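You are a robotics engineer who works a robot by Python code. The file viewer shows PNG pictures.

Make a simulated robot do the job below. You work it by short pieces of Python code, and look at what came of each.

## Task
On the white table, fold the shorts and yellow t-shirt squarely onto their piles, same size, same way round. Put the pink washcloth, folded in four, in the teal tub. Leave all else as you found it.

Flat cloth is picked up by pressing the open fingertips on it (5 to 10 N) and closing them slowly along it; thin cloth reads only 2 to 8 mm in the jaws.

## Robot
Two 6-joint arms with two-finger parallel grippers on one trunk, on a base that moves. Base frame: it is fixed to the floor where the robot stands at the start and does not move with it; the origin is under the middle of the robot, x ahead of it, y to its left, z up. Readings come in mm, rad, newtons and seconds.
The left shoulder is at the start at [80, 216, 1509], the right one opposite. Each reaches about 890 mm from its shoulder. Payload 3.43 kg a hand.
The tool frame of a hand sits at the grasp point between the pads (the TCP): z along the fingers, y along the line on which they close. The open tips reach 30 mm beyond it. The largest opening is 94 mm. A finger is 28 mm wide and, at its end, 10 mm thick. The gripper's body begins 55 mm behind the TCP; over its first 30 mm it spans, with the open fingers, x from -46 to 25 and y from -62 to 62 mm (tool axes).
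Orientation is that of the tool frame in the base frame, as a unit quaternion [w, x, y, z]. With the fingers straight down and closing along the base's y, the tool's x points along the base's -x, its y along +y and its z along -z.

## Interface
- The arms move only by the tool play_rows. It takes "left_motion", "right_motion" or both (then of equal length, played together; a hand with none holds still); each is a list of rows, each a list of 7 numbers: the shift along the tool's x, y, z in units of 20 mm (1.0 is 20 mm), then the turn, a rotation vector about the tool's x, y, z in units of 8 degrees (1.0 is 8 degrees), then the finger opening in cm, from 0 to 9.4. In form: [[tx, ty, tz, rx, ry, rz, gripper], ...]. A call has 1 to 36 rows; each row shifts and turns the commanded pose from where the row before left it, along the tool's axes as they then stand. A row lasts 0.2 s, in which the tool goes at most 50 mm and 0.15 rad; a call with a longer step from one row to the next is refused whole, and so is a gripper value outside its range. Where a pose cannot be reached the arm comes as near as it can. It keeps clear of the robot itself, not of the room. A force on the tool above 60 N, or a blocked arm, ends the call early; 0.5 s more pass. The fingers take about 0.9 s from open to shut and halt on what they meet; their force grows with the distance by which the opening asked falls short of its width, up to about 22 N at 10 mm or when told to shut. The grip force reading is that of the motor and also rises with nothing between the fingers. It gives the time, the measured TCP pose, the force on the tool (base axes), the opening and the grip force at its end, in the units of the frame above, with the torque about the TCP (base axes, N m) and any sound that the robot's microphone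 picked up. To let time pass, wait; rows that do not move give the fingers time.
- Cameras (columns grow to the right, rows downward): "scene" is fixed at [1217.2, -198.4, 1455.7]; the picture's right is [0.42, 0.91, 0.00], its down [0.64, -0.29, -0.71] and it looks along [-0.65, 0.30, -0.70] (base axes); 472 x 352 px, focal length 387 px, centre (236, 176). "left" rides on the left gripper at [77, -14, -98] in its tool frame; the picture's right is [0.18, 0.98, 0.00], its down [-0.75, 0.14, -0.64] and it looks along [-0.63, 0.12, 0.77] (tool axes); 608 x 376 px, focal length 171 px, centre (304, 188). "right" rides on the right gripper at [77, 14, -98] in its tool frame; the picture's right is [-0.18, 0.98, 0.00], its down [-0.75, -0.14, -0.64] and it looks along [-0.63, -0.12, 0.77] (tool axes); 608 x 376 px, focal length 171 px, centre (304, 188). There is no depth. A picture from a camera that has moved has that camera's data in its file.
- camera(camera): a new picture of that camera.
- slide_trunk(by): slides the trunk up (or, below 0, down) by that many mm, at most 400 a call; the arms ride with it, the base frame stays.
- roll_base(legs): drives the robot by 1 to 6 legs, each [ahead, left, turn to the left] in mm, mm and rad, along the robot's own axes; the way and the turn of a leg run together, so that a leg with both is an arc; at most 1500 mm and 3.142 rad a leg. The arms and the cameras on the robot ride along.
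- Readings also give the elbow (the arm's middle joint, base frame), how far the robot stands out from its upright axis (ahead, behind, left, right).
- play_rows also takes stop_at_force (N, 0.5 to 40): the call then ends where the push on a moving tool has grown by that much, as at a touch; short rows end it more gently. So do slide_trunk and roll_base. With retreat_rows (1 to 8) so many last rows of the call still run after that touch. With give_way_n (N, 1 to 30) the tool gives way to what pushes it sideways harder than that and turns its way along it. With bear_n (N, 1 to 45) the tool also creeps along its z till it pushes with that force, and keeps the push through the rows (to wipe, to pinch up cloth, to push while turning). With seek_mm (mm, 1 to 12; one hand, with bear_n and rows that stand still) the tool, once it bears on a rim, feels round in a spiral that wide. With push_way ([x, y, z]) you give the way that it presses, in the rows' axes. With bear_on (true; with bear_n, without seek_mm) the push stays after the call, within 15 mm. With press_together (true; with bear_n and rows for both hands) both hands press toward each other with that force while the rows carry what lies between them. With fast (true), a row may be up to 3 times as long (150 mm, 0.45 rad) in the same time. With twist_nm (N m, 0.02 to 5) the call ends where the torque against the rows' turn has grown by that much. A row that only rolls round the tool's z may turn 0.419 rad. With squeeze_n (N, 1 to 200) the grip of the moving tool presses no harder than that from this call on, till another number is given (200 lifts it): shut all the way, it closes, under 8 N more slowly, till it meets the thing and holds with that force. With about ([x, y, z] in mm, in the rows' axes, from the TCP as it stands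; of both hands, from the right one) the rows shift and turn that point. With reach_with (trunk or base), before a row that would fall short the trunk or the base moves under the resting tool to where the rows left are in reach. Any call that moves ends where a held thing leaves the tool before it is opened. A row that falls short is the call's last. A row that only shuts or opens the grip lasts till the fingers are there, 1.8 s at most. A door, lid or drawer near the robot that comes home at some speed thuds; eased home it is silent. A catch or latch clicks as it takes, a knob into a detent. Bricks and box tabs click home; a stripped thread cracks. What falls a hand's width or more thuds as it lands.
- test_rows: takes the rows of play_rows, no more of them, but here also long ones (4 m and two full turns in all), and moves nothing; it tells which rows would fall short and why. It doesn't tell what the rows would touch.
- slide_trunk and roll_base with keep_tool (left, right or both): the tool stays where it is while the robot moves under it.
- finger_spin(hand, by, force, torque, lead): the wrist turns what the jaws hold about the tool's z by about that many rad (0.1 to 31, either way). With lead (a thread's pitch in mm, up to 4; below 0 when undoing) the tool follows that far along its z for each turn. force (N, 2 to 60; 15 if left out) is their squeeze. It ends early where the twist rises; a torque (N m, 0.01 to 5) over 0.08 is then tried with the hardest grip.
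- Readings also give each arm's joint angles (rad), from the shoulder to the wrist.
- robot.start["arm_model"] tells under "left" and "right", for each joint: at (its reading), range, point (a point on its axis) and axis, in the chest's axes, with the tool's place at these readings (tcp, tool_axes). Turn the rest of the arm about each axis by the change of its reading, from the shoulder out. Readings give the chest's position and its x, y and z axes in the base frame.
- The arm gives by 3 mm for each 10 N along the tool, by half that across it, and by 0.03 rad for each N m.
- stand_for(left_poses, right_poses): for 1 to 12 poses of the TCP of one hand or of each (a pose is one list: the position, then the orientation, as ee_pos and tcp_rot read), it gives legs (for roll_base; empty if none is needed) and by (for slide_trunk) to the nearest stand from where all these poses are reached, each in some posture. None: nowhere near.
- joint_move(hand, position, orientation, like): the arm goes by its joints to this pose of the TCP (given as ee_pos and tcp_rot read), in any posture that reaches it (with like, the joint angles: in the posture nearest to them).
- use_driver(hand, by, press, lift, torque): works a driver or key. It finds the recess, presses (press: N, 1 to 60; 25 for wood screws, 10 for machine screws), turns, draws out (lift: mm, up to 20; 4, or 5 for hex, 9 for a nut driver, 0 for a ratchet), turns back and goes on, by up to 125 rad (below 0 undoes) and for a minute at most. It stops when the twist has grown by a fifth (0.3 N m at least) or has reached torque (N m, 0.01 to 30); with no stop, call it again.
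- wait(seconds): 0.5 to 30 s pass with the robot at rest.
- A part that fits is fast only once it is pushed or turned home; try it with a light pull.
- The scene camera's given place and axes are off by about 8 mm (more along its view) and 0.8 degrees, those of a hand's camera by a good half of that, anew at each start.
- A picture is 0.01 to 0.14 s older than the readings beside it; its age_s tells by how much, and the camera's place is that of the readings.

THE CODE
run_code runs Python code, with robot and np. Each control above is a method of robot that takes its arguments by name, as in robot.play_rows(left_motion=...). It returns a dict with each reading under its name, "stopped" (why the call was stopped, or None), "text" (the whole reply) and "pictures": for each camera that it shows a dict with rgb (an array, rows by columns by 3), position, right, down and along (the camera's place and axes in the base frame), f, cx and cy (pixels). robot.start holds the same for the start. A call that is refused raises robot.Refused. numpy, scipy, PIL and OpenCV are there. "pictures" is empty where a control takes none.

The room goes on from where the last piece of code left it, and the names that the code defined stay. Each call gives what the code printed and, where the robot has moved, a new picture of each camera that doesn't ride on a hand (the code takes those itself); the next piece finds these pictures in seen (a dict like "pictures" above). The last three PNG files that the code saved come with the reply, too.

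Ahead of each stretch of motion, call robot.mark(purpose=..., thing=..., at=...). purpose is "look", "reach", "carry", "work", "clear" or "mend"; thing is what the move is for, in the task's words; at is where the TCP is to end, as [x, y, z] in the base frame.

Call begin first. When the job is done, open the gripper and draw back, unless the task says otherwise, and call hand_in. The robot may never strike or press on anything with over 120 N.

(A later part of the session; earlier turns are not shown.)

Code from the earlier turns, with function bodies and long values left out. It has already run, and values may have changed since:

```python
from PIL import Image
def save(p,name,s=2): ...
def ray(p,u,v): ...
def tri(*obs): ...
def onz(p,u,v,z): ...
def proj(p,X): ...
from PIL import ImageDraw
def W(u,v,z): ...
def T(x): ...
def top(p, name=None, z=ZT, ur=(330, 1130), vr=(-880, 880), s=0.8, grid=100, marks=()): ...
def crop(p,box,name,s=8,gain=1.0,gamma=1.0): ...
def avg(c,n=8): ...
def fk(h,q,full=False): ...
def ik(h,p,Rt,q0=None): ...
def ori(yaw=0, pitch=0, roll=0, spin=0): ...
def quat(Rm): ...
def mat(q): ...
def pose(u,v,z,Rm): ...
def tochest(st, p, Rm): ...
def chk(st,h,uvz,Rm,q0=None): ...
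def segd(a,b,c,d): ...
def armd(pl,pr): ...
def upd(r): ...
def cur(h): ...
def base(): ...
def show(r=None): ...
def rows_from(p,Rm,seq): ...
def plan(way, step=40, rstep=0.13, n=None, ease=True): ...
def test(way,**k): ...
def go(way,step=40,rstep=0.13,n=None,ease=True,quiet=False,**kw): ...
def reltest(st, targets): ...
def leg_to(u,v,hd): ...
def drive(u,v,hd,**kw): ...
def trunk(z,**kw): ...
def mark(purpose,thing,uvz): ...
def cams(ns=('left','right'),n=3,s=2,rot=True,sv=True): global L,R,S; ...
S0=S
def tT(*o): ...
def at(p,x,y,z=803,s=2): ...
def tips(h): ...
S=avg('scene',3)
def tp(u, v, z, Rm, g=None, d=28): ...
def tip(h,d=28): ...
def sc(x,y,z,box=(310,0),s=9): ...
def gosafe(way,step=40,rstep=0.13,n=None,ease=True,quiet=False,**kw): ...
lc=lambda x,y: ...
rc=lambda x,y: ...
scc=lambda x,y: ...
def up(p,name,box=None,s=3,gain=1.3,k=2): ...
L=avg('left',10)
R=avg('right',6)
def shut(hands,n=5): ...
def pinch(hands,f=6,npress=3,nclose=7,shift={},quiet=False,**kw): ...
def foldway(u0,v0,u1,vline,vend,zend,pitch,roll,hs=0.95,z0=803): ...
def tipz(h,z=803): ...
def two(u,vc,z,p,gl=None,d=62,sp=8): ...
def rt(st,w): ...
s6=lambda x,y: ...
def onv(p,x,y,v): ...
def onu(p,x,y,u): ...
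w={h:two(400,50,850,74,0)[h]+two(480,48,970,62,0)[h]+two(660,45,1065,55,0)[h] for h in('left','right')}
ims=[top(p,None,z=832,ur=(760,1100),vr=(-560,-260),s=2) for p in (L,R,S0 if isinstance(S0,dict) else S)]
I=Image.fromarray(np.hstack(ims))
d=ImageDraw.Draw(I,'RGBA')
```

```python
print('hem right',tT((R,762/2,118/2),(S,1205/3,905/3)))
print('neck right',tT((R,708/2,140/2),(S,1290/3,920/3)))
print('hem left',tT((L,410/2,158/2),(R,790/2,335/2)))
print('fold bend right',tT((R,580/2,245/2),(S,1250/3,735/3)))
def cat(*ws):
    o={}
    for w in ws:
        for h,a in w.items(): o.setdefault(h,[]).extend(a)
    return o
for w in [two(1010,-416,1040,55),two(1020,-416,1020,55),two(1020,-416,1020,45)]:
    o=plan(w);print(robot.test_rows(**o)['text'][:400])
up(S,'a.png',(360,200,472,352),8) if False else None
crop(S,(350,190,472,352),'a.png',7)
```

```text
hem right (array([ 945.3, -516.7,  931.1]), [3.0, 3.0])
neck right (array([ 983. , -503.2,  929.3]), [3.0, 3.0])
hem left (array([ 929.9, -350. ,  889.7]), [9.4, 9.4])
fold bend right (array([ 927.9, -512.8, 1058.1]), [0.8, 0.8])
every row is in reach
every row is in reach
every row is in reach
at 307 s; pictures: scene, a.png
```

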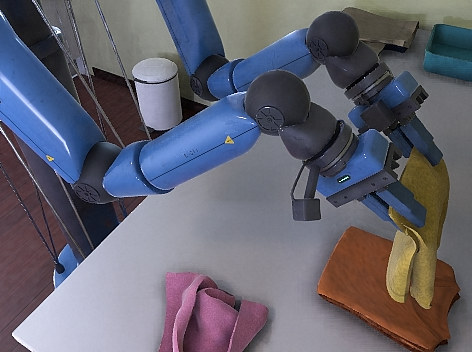

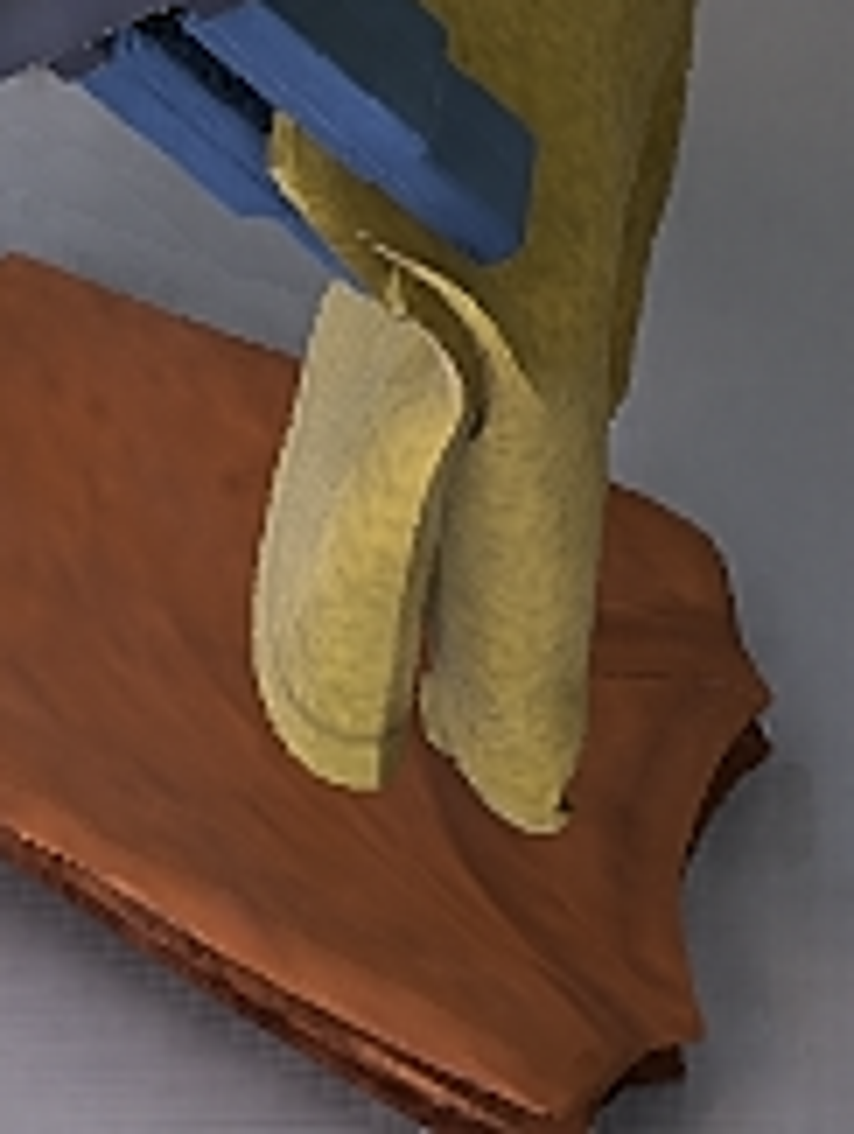

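```python
mark('carry','yellow t-shirt',(835,-416,858))
gosafe(cat(two(965,-417,1048,55),two(988,-416,990,55)),step=25)
cams(['left','right','scene'])
```

```text
> left joints allow a turn about the tool's z of: [1.571, -4.363]
  > right joints allow a turn about the tool's z of: [4.363, -1.571]
left [ 965.2 -349.2 1006.2] zdir [ 0.81 -0.14 -0.57] ydir [ 0.57 -0.    0.82] F [-1.1  1.3 -0.1] w 10.0 gf 21.2 q [-0.23  0.52  0.    1.43 -0.06 -0.98 -1.41]
right [ 965.1 -481.3 1006.5] zdir [ 0.81  0.14 -0.57] ydir [-0.57 -0.   -0.82] F [ 1.5 -1.  -0.2] w 11.6 gf 21.0 q [-0.24  0.52  0.    1.42 -0.06 -0.98 -1.4 ]
base [ 2.1090e+02 -4.1740e+02 -1.0000e-01  1.3363e+03] t 308.8
at 309 s; pictures: scene, left.png, right.png, scene.png
```

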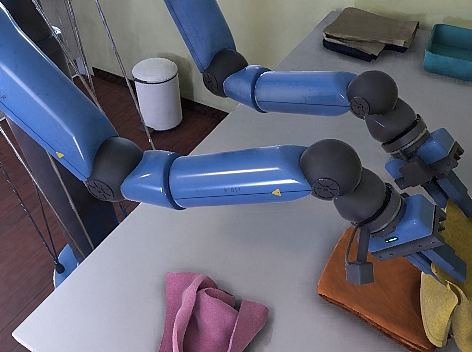

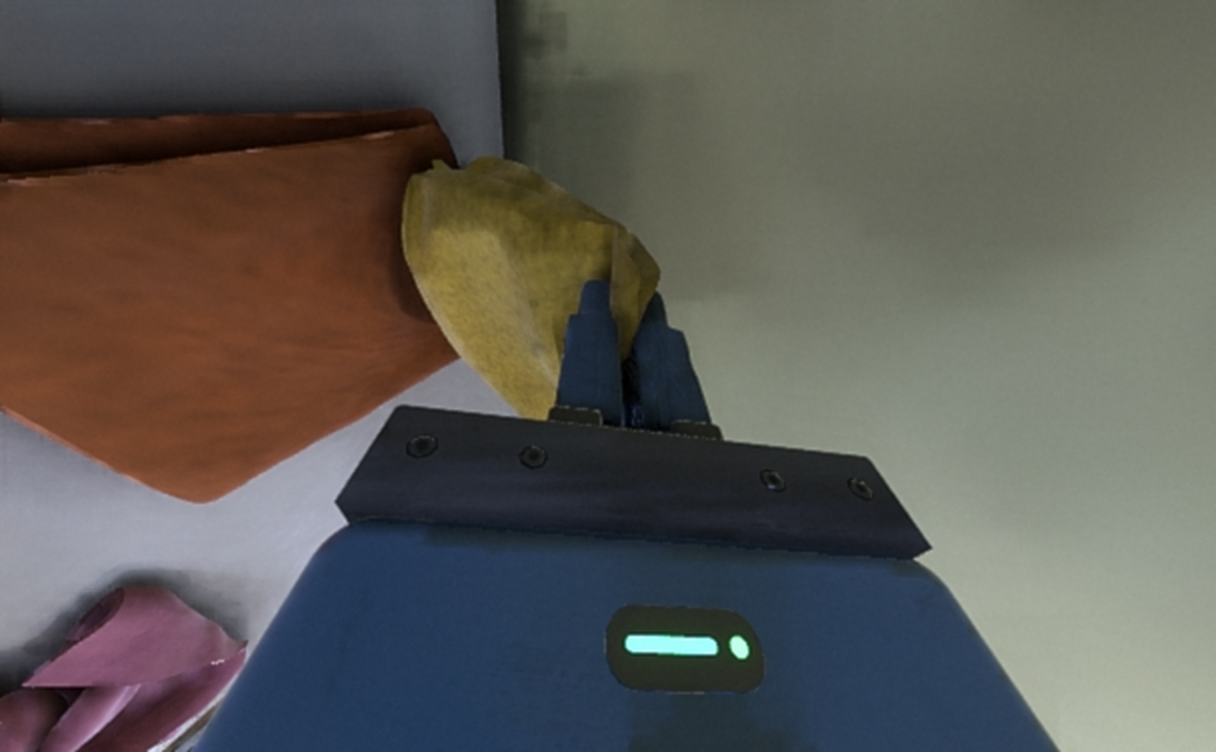

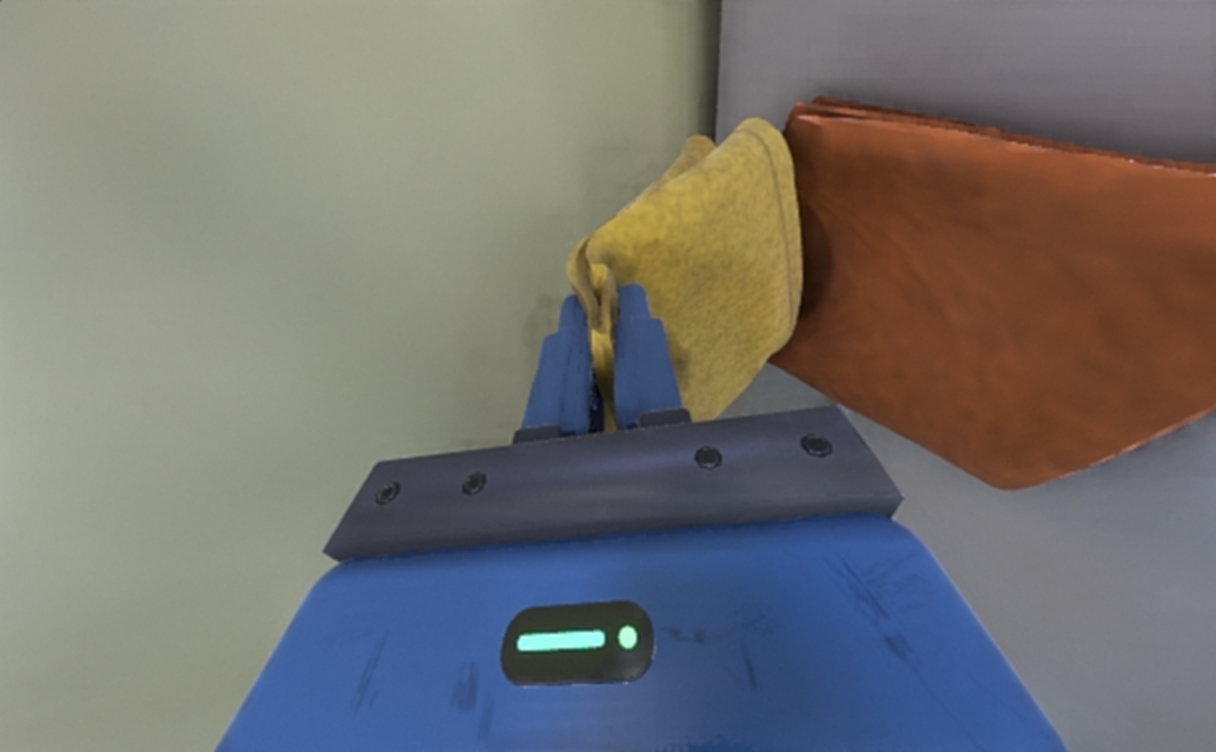

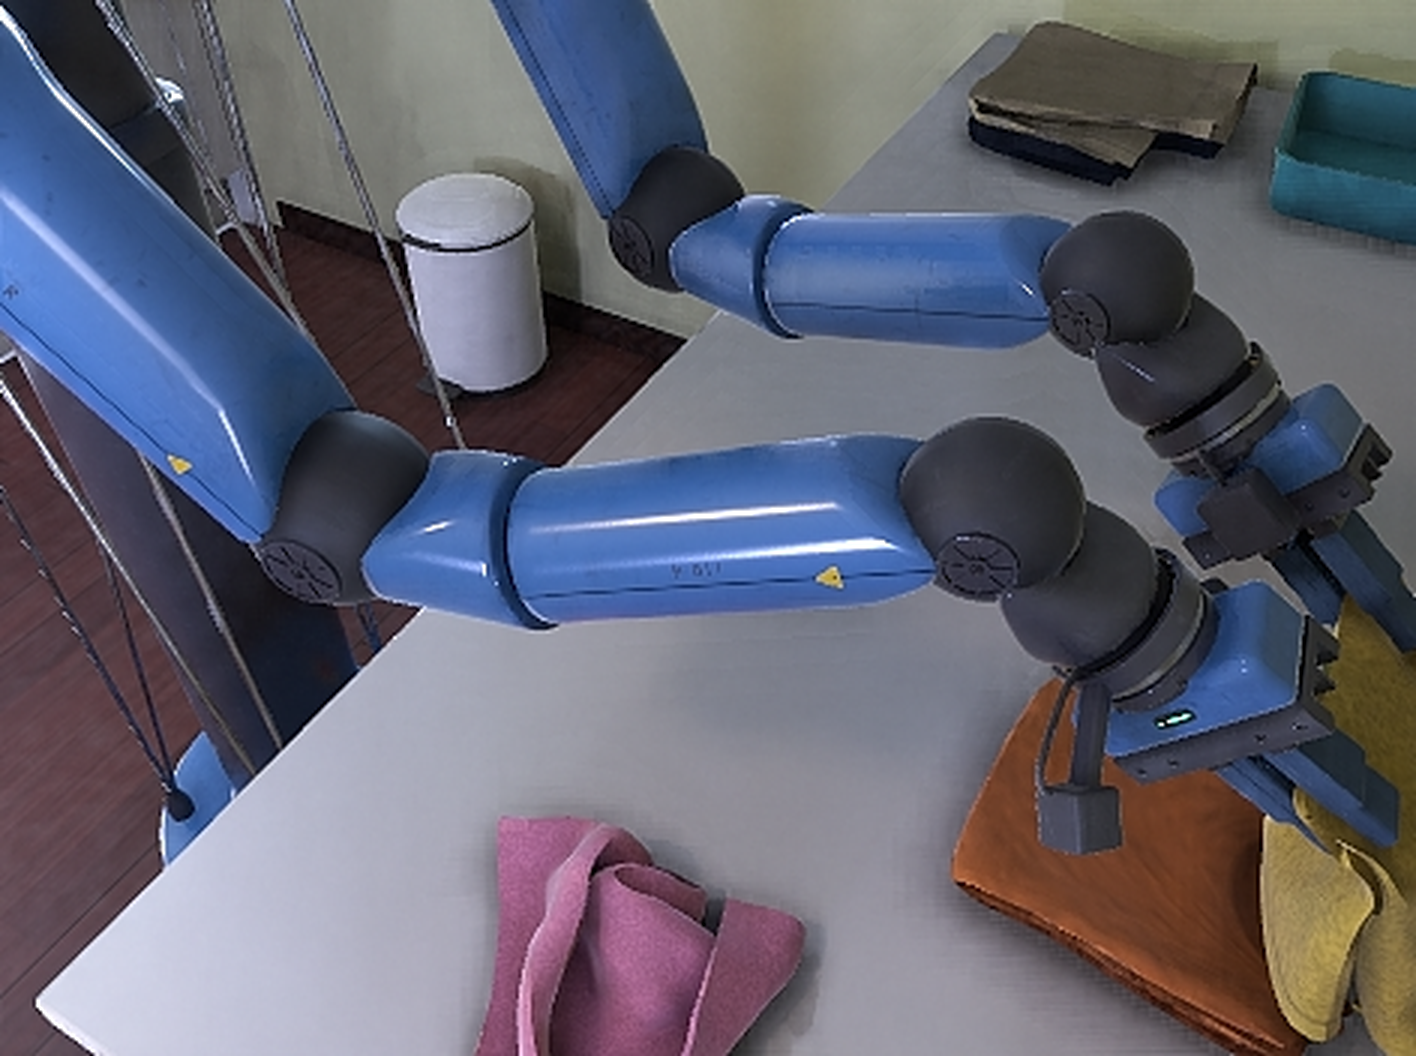

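```python
gosafe(cat(two(968,-416,972,56),two(935,-416,950,59),two(895,-416,912,63),two(874,-416,878,66)),step=16)
cams(['left','right','scene'])
```

```text
> left joints allow a turn about the tool's z of: [1.745, -4.189]
  > right joints allow a turn about the tool's z of: [4.189, -1.745]
left [ 848.2 -350.8  889.4] zdir [ 0.91 -0.14 -0.4 ] ydir [0.41 0.   0.91] F [-1.1  0.8  0.1] w 10.0 gf 20.8 q [-0.31  0.09  0.    1.57 -0.3  -0.53 -1.18]
right [ 848.1 -481.3  890.1] zdir [ 0.9   0.13 -0.41] ydir [-0.41 -0.   -0.91] F [ 1.4 -0.4 -1. ] w 11.6 gf 20.7 q [-0.32  0.1   0.    1.57 -0.32 -0.54 -1.17]
base [ 2.1070e+02 -4.1730e+02 -1.0000e-01  1.3363e+03] t 311.8
at 312 s; pictures: scene, left.png, right.png, scene.png
```

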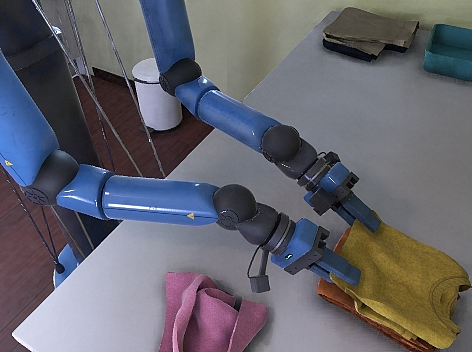

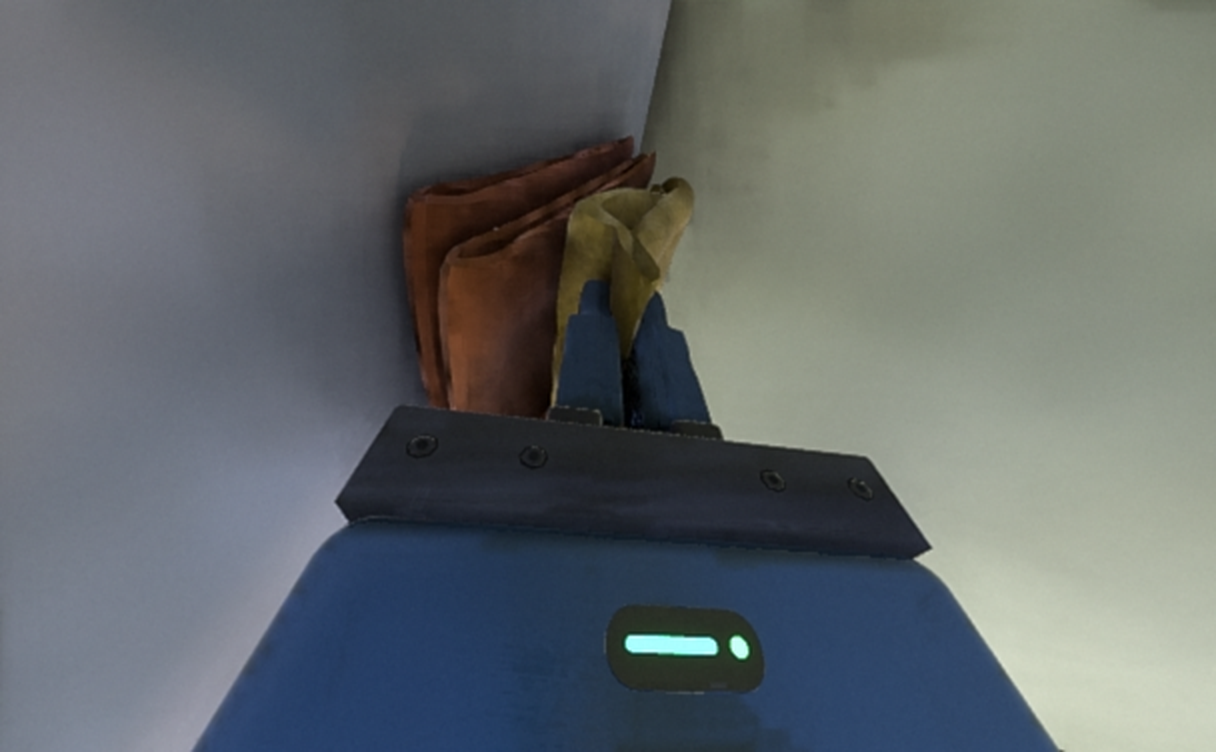

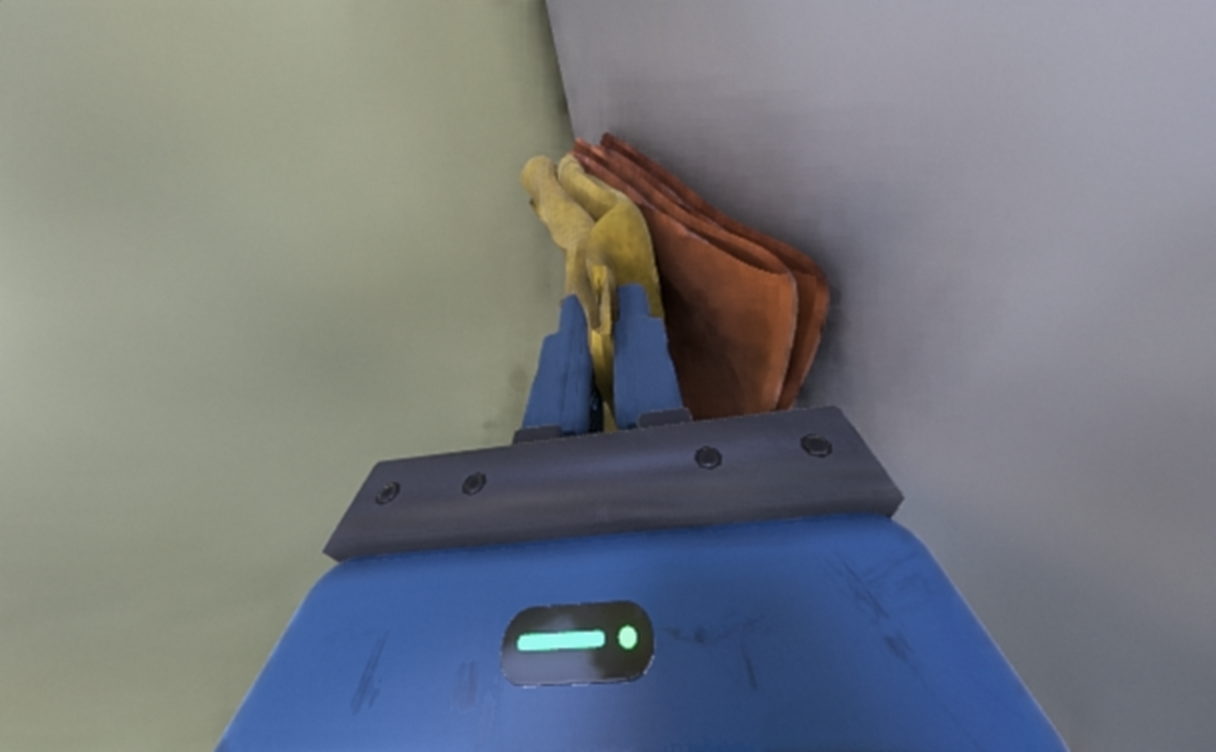

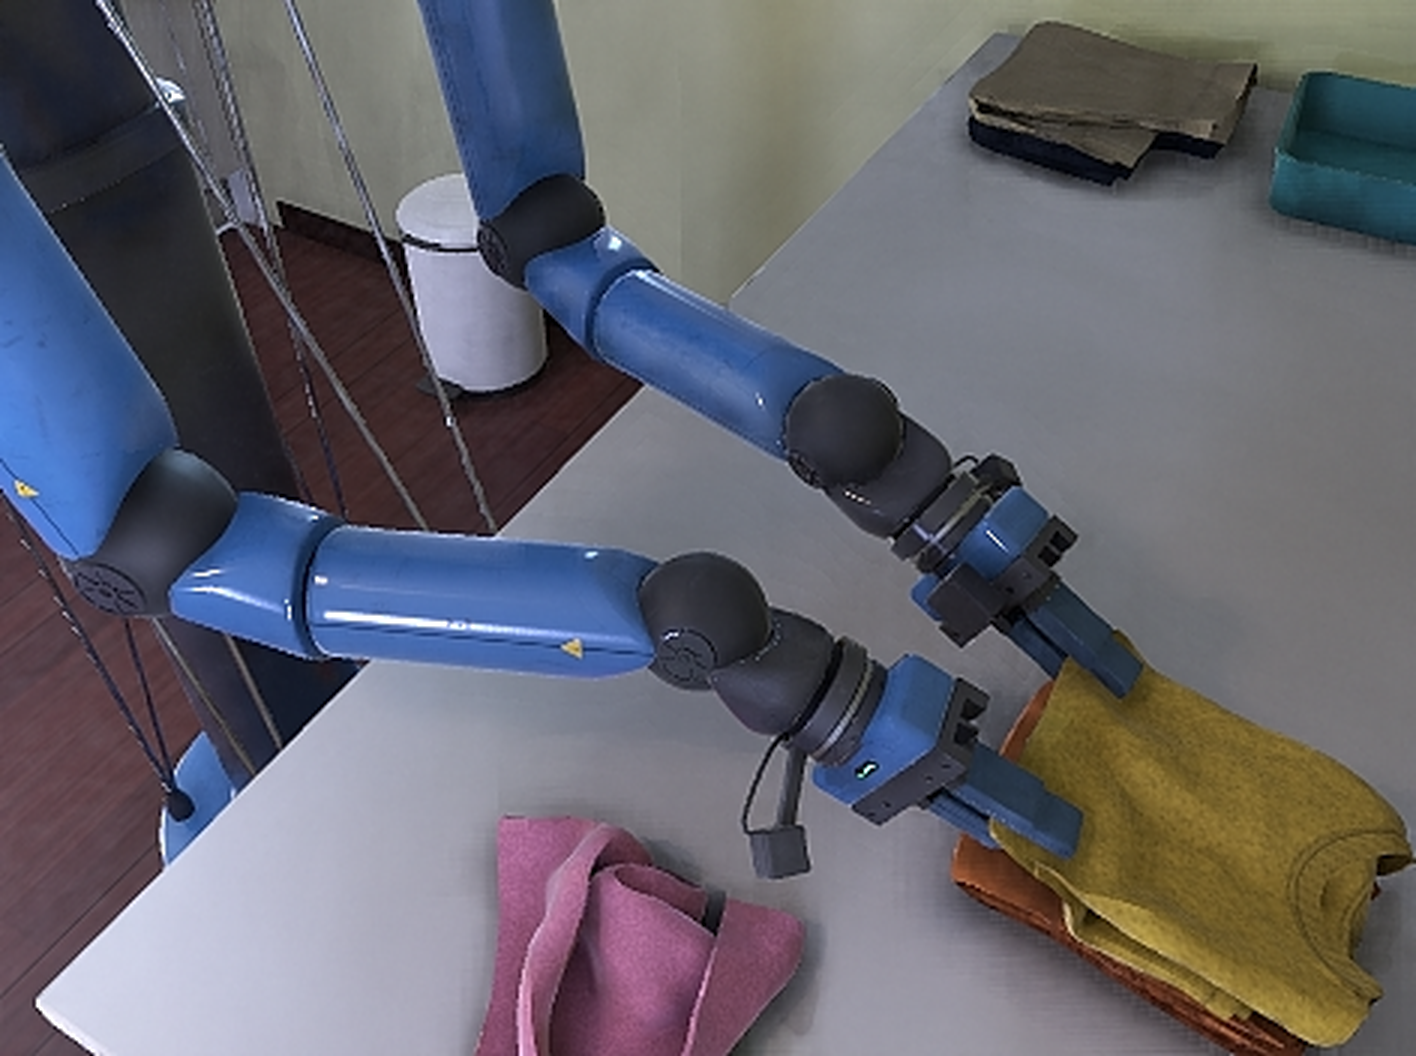

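```python
print('right shoulder',tT((R,540/2,158/2),(S,1345/3,1042/3)))
print('left shoulder',tT((L,680/2,180/2),(S,1340/3,768/3)))
print('right fold corner',tT((R,597/2,328/2),(S,990/3,828/3)))
def cmp(p,zs,ur,vr,s=2,name='a.png',g=50):
    ims=[top(a,None,z=z,ur=ur,vr=vr,s=s) for a,z in zip(p,zs)]
    w=ims[0].shape[1];h=ims[0].shape[0]
    I=Image.fromarray(np.hstack(ims));d=ImageDraw.Draw(I,'RGBA')
    for k in range(len(ims)):
        for u in range(int(np.ceil(ur[0]/g)*g),int(ur[1]),g):
            y=(ur[1]-u)*s;d.line([(k*w,y),(k*w+w,y)],fill=(255,255,255,70));d.text((k*w+2,y),str(u),fill=(255,255,0,255))
        for v in range(int(np.ceil(vr[0]/g)*g),int(vr[1]),g):
            x=k*w+(vr[1]-v)*s;d.line([(x,0),(x,h)],fill=(255,255,255,70));d.text((x+2,2),str(v),fill=(255,255,0,255))
    I.save(name)
cmp([S0,S,S],[832,855,875],(760,1100),(-560,-260))
```

```text
right shoulder (array([1038.2, -501.9,  848.8]), [2.7, 2.7])
left shoulder (array([1008. , -331.5,  859.7]), [1.7, 1.7])
right fold corner (array([ 840.8, -502. ,  892.4]), [2.5, 2.5])
at 312 s; pictures: a.png
```

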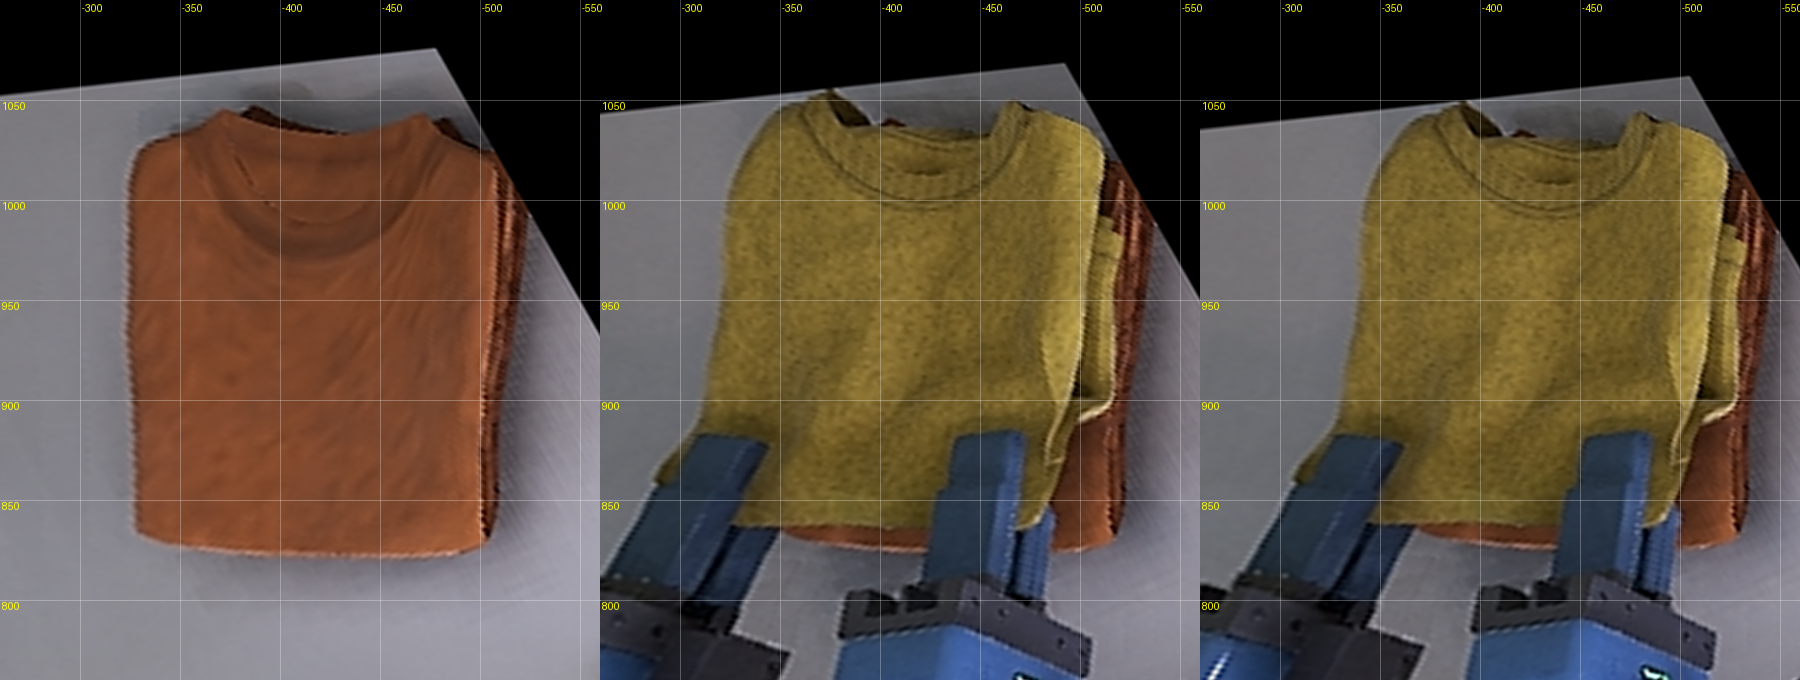

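```python
gosafe(two(863,-416,851,69),step=12)
cams(['scene'],sv=False); Sa=S
mark('clear','yellow t-shirt',(740,-416,900))
gosafe(two(863,-416,857,69,2.8),n=4,ease=False,quiet=True)
gosafe(cat(two(835,-416,860,69,2.8),two(800,-416,866,69,2.8),two(765,-416,890,62,3.5)),step=18)
cams(['left','right','scene'],sv=True)
cmp([S0,Sa,S],[832,853,853],(760,1100),(-560,-260))
```

```text
> left joints allow a turn about the tool's z of: [1.92, -4.014]
  > right joints allow a turn about the tool's z of: [4.014, -1.92]
left [ 836.7 -350.1  862.6] zdir [ 0.93 -0.14 -0.35] ydir [ 0.35 -0.    0.94] F [-2.6  2.4  5.3] w 10.0 gf 20.8 q [-0.32  0.06  0.    1.49 -0.45 -0.38 -1.04]
right [ 837.  -482.2  863.5] zdir [ 0.93  0.15 -0.35] ydir [-0.35  0.   -0.94] F [ 1.3 -1.8  3.1] w 11.6 gf 20.6 q [-0.33  0.07  0.    1.49 -0.44 -0.38 -1.03]
base [ 2.0940e+02 -4.1740e+02 -1.0000e-01  1.3364e+03] t 313.5
  > left joints allow a turn about the tool's z of: [1.92, -4.014]
  > right joints allow a turn about the tool's z of: [4.014, -1.92]
left [ 740.2 -350.2  900.6] zdir [ 0.87 -0.13 -0.48] ydir [ 0.48 -0.01  0.88] F [-1.5  2.  -2.5] w 34.0 gf 0.0 q [-0.42 -0.16  0.    1.93 -0.36 -0.74 -1.1 ]
right [ 740.2 -481.6  900.3] zdir [ 0.87  0.14 -0.48] ydir [-0.48 -0.01 -0.88] F [ 1.9 -1.  -1.3] w 34.4 gf 0.2 q [-0.43 -0.16  0.    1.92 -0.35 -0.74 -1.1 ]
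base [ 2.1080e+02 -4.1740e+02 -1.0000e-01  1.3363e+03] t 317.2
at 317 s; pictures: scene, right.png, scene.png, a.png
```

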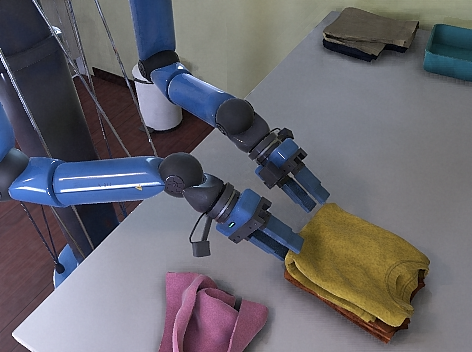

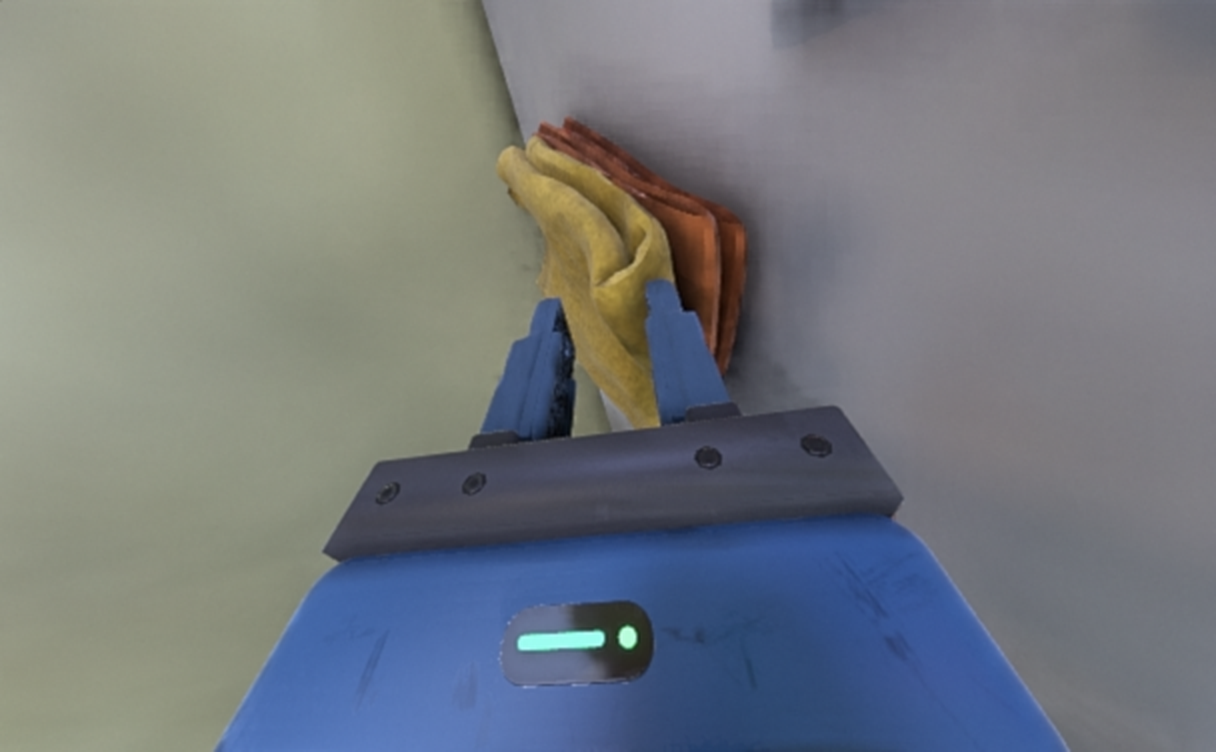

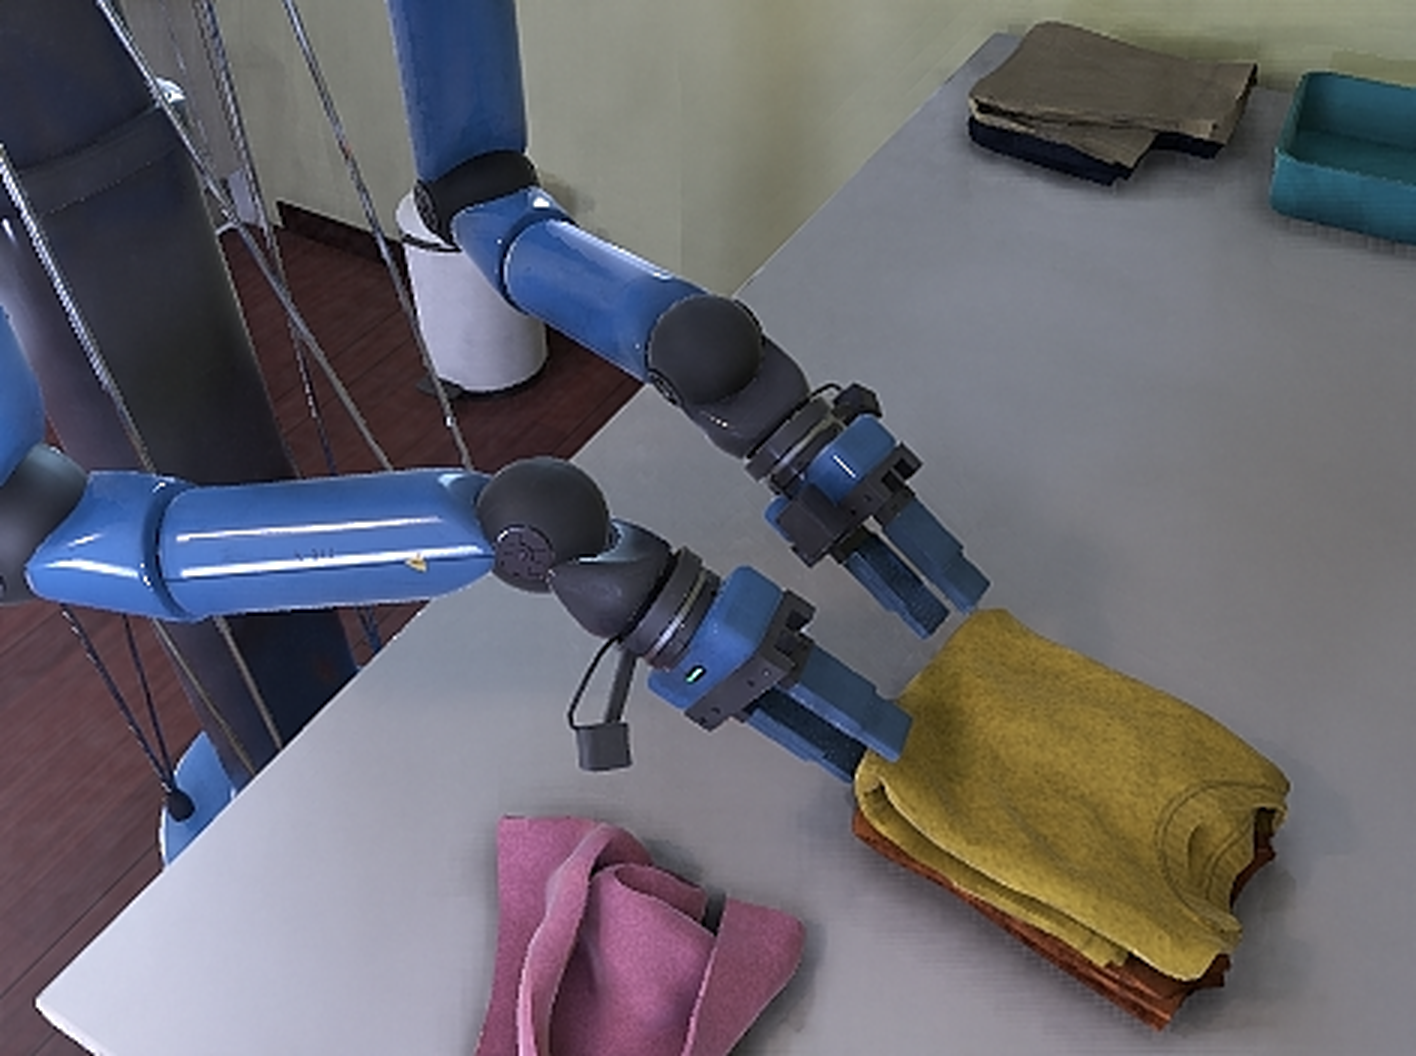

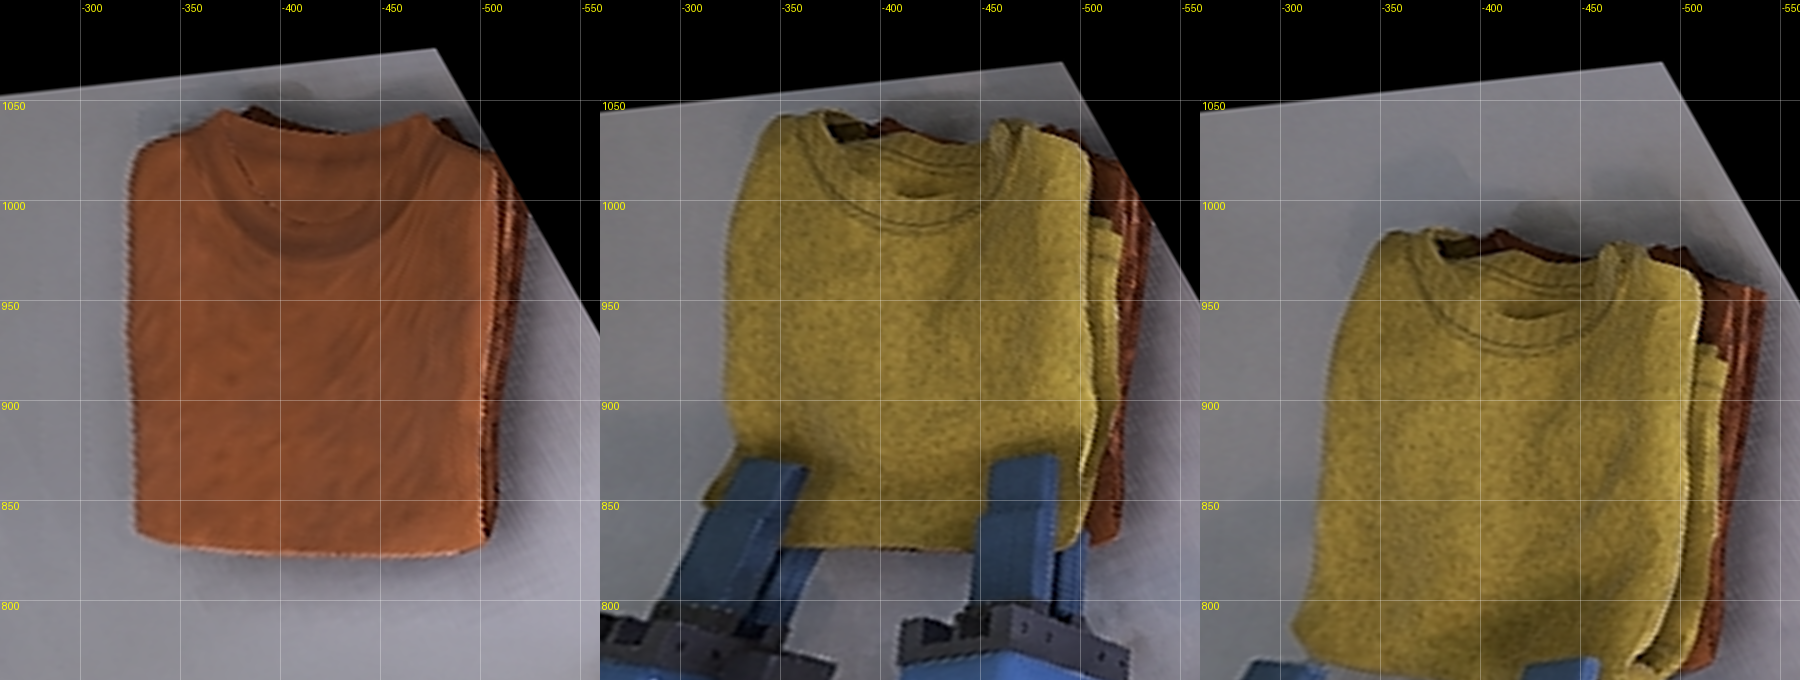

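```python
cmp([S0,S],[832,832],(720,1080),(-560,-280),s=2.5,name='a.png')
up(L,'b.png',(200,50,420,230),5)
up(R,'c.png',(200,40,420,220),5)
print(tip('left'),tip('right'))
```

```text
[ 764.5 -353.9  887.3] [ 764.5 -477.8  886.9]
at 317 s; pictures: a.png, b.png, c.png
```

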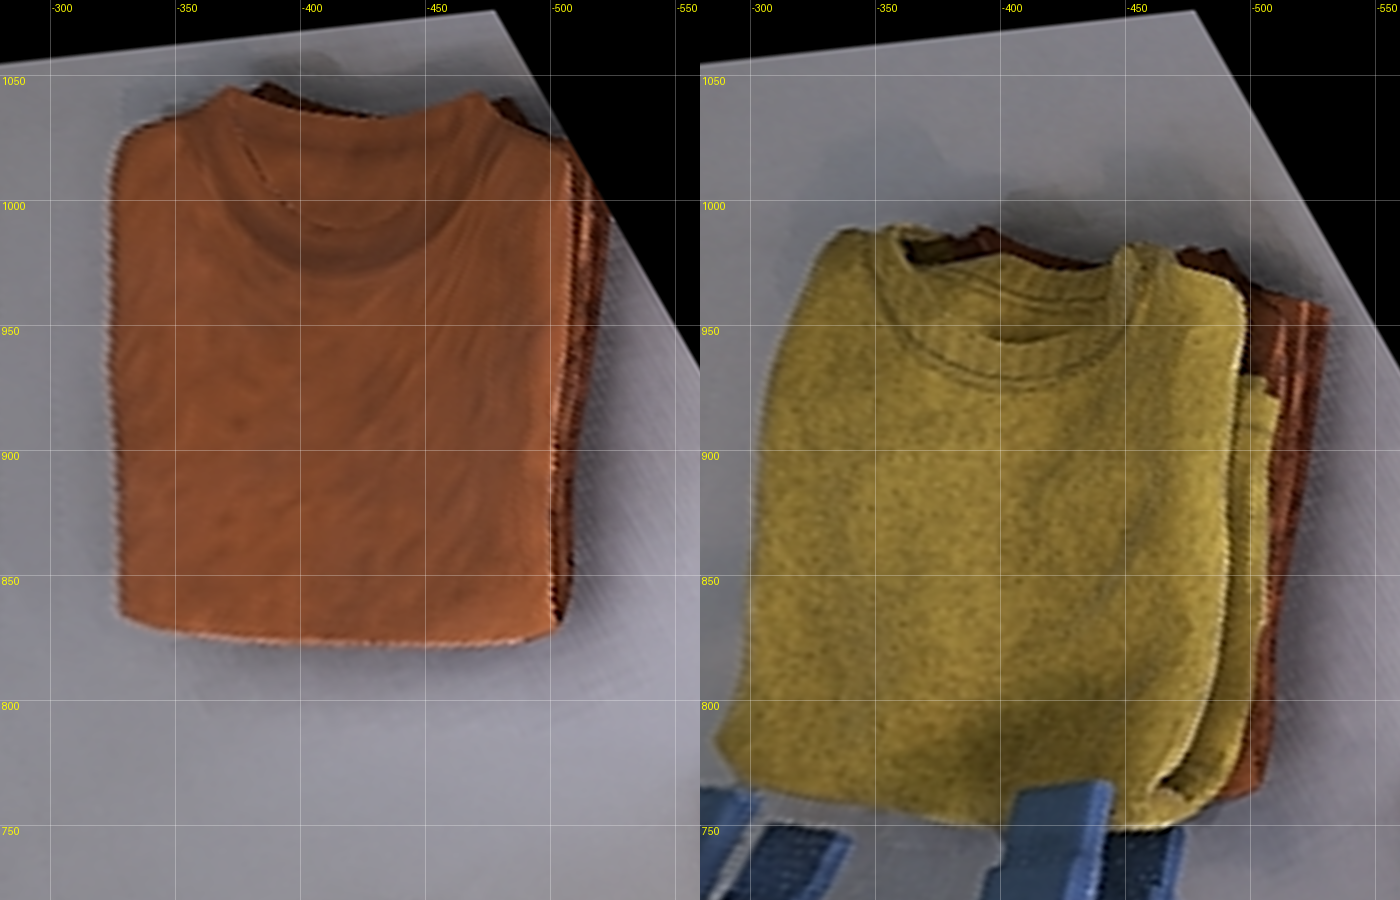

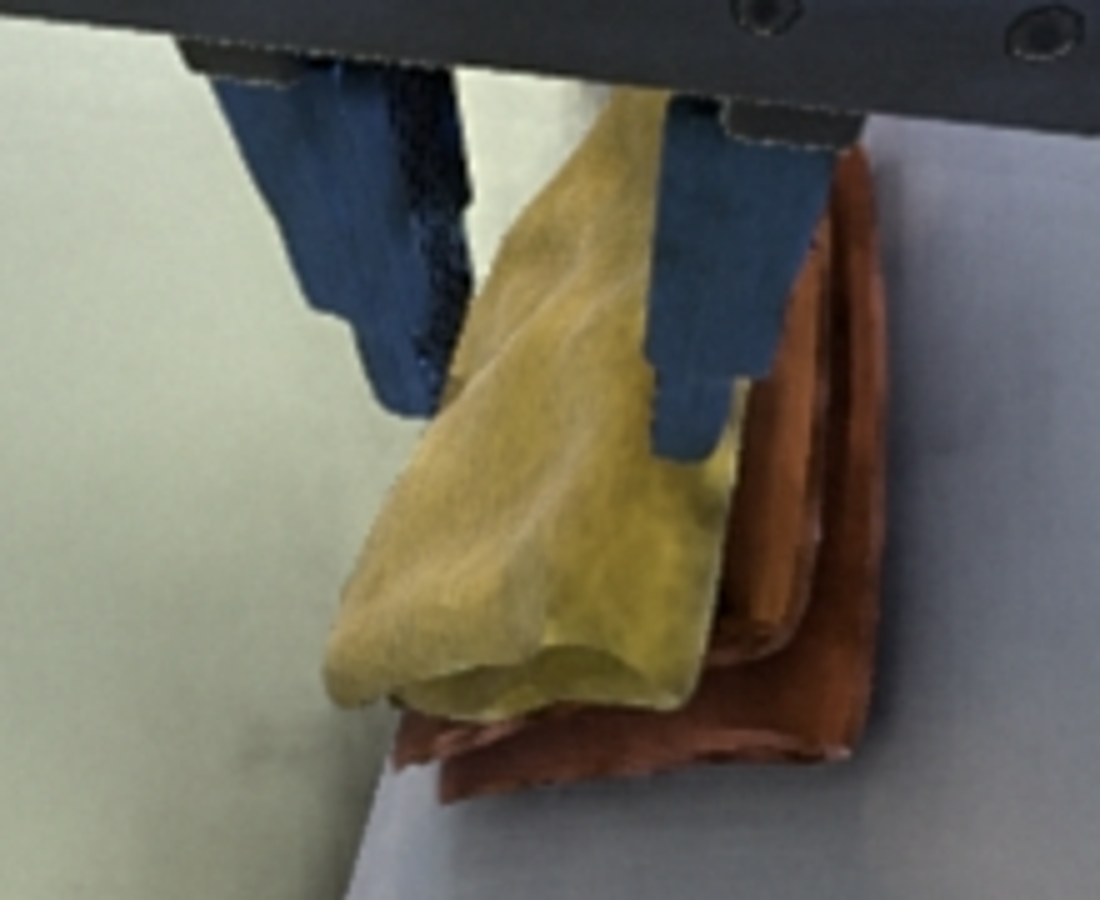

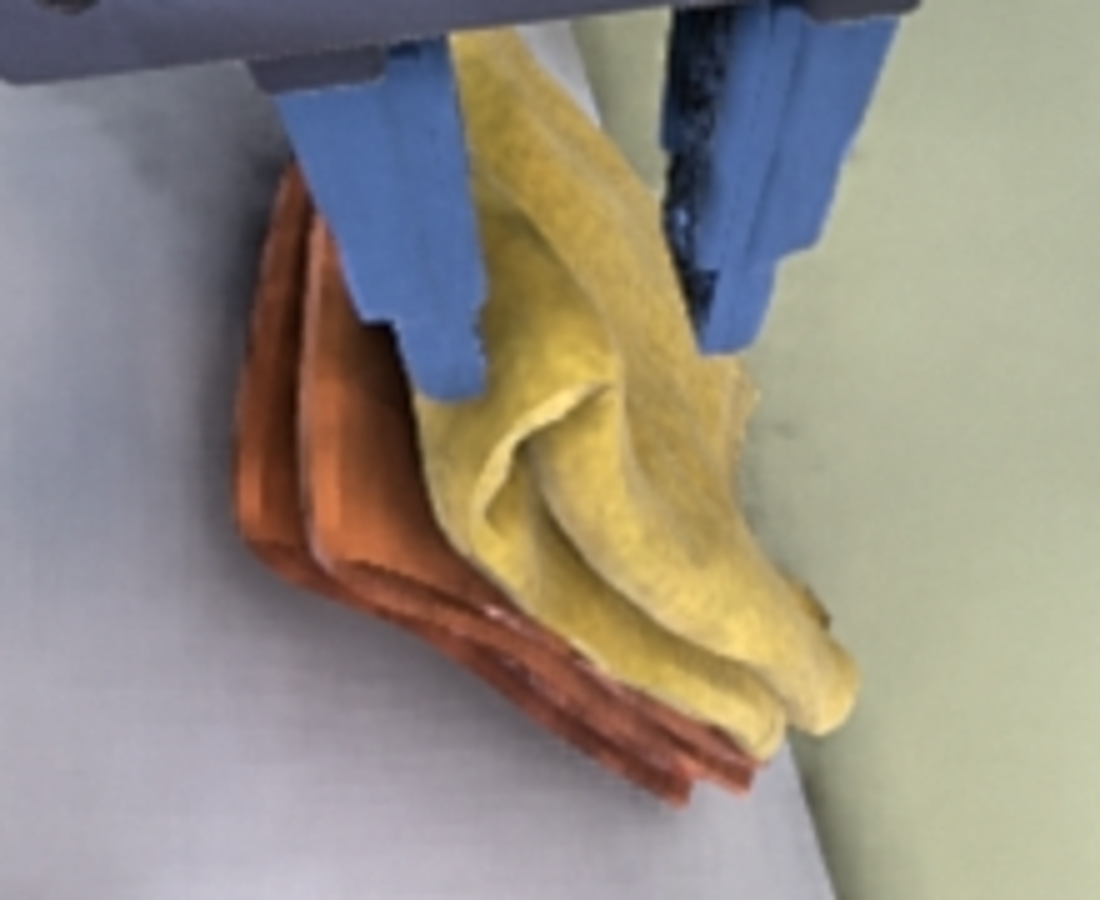

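```python
for w in [two(866,-418,870,32,d=48,sp=12),two(928,-415,845,32,d=48,sp=12)]:
    print(robot.test_rows(**plan(w))['text'][:300])
way=cat(two(738,-416,895,58,3.5),two(745,-416,925,48,2.0,d=58,sp=9),two(810,-417,920,38,0.5,d=52,sp=11),two(858,-418,878,32,0,d=48,sp=12))
print(robot.test_rows(**plan(way,step=25))['text'][:300])
```

```text
every row is in reach
every row is in reach
every row is in reach
at 317 s; pictures: scene
```

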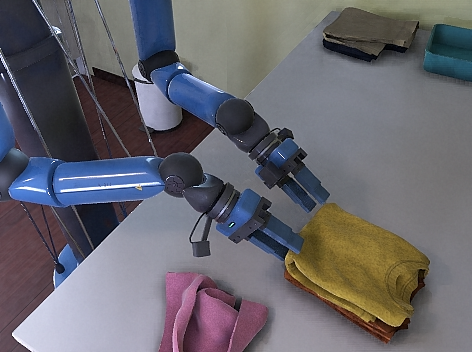

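```python
mark('mend','pile with the yellow t-shirt',(845,-418,900))
gosafe(way,step=25)
cams(['left','right','scene'],sv=True)
```

```text
> left joints allow a turn about the tool's z of: [1.571, -4.363]
  > right joints allow a turn about the tool's z of: [4.363, -1.571]
left [ 844.  -364.4  901.5] zdir [ 0.52 -0.21 -0.83] ydir [0.85 0.   0.53] F [0.3 2.7 0.2] w 0.0 gf 16.8 q [-0.26  0.32  0.    1.58  0.07 -1.31 -1.36]
right [ 843.6 -472.5  901.6] zdir [ 0.52  0.21 -0.83] ydir [-0.85  0.01 -0.53] F [-0.2 -0.2  0.5] w 0.0 gf 17.6 q [-0.26  0.32  0.    1.58  0.08 -1.31 -1.37]
base [ 2.1050e+02 -4.1730e+02 -1.0000e-01  1.3363e+03] t 319.6
at 320 s; pictures: scene, left.png, right.png, scene.png
```

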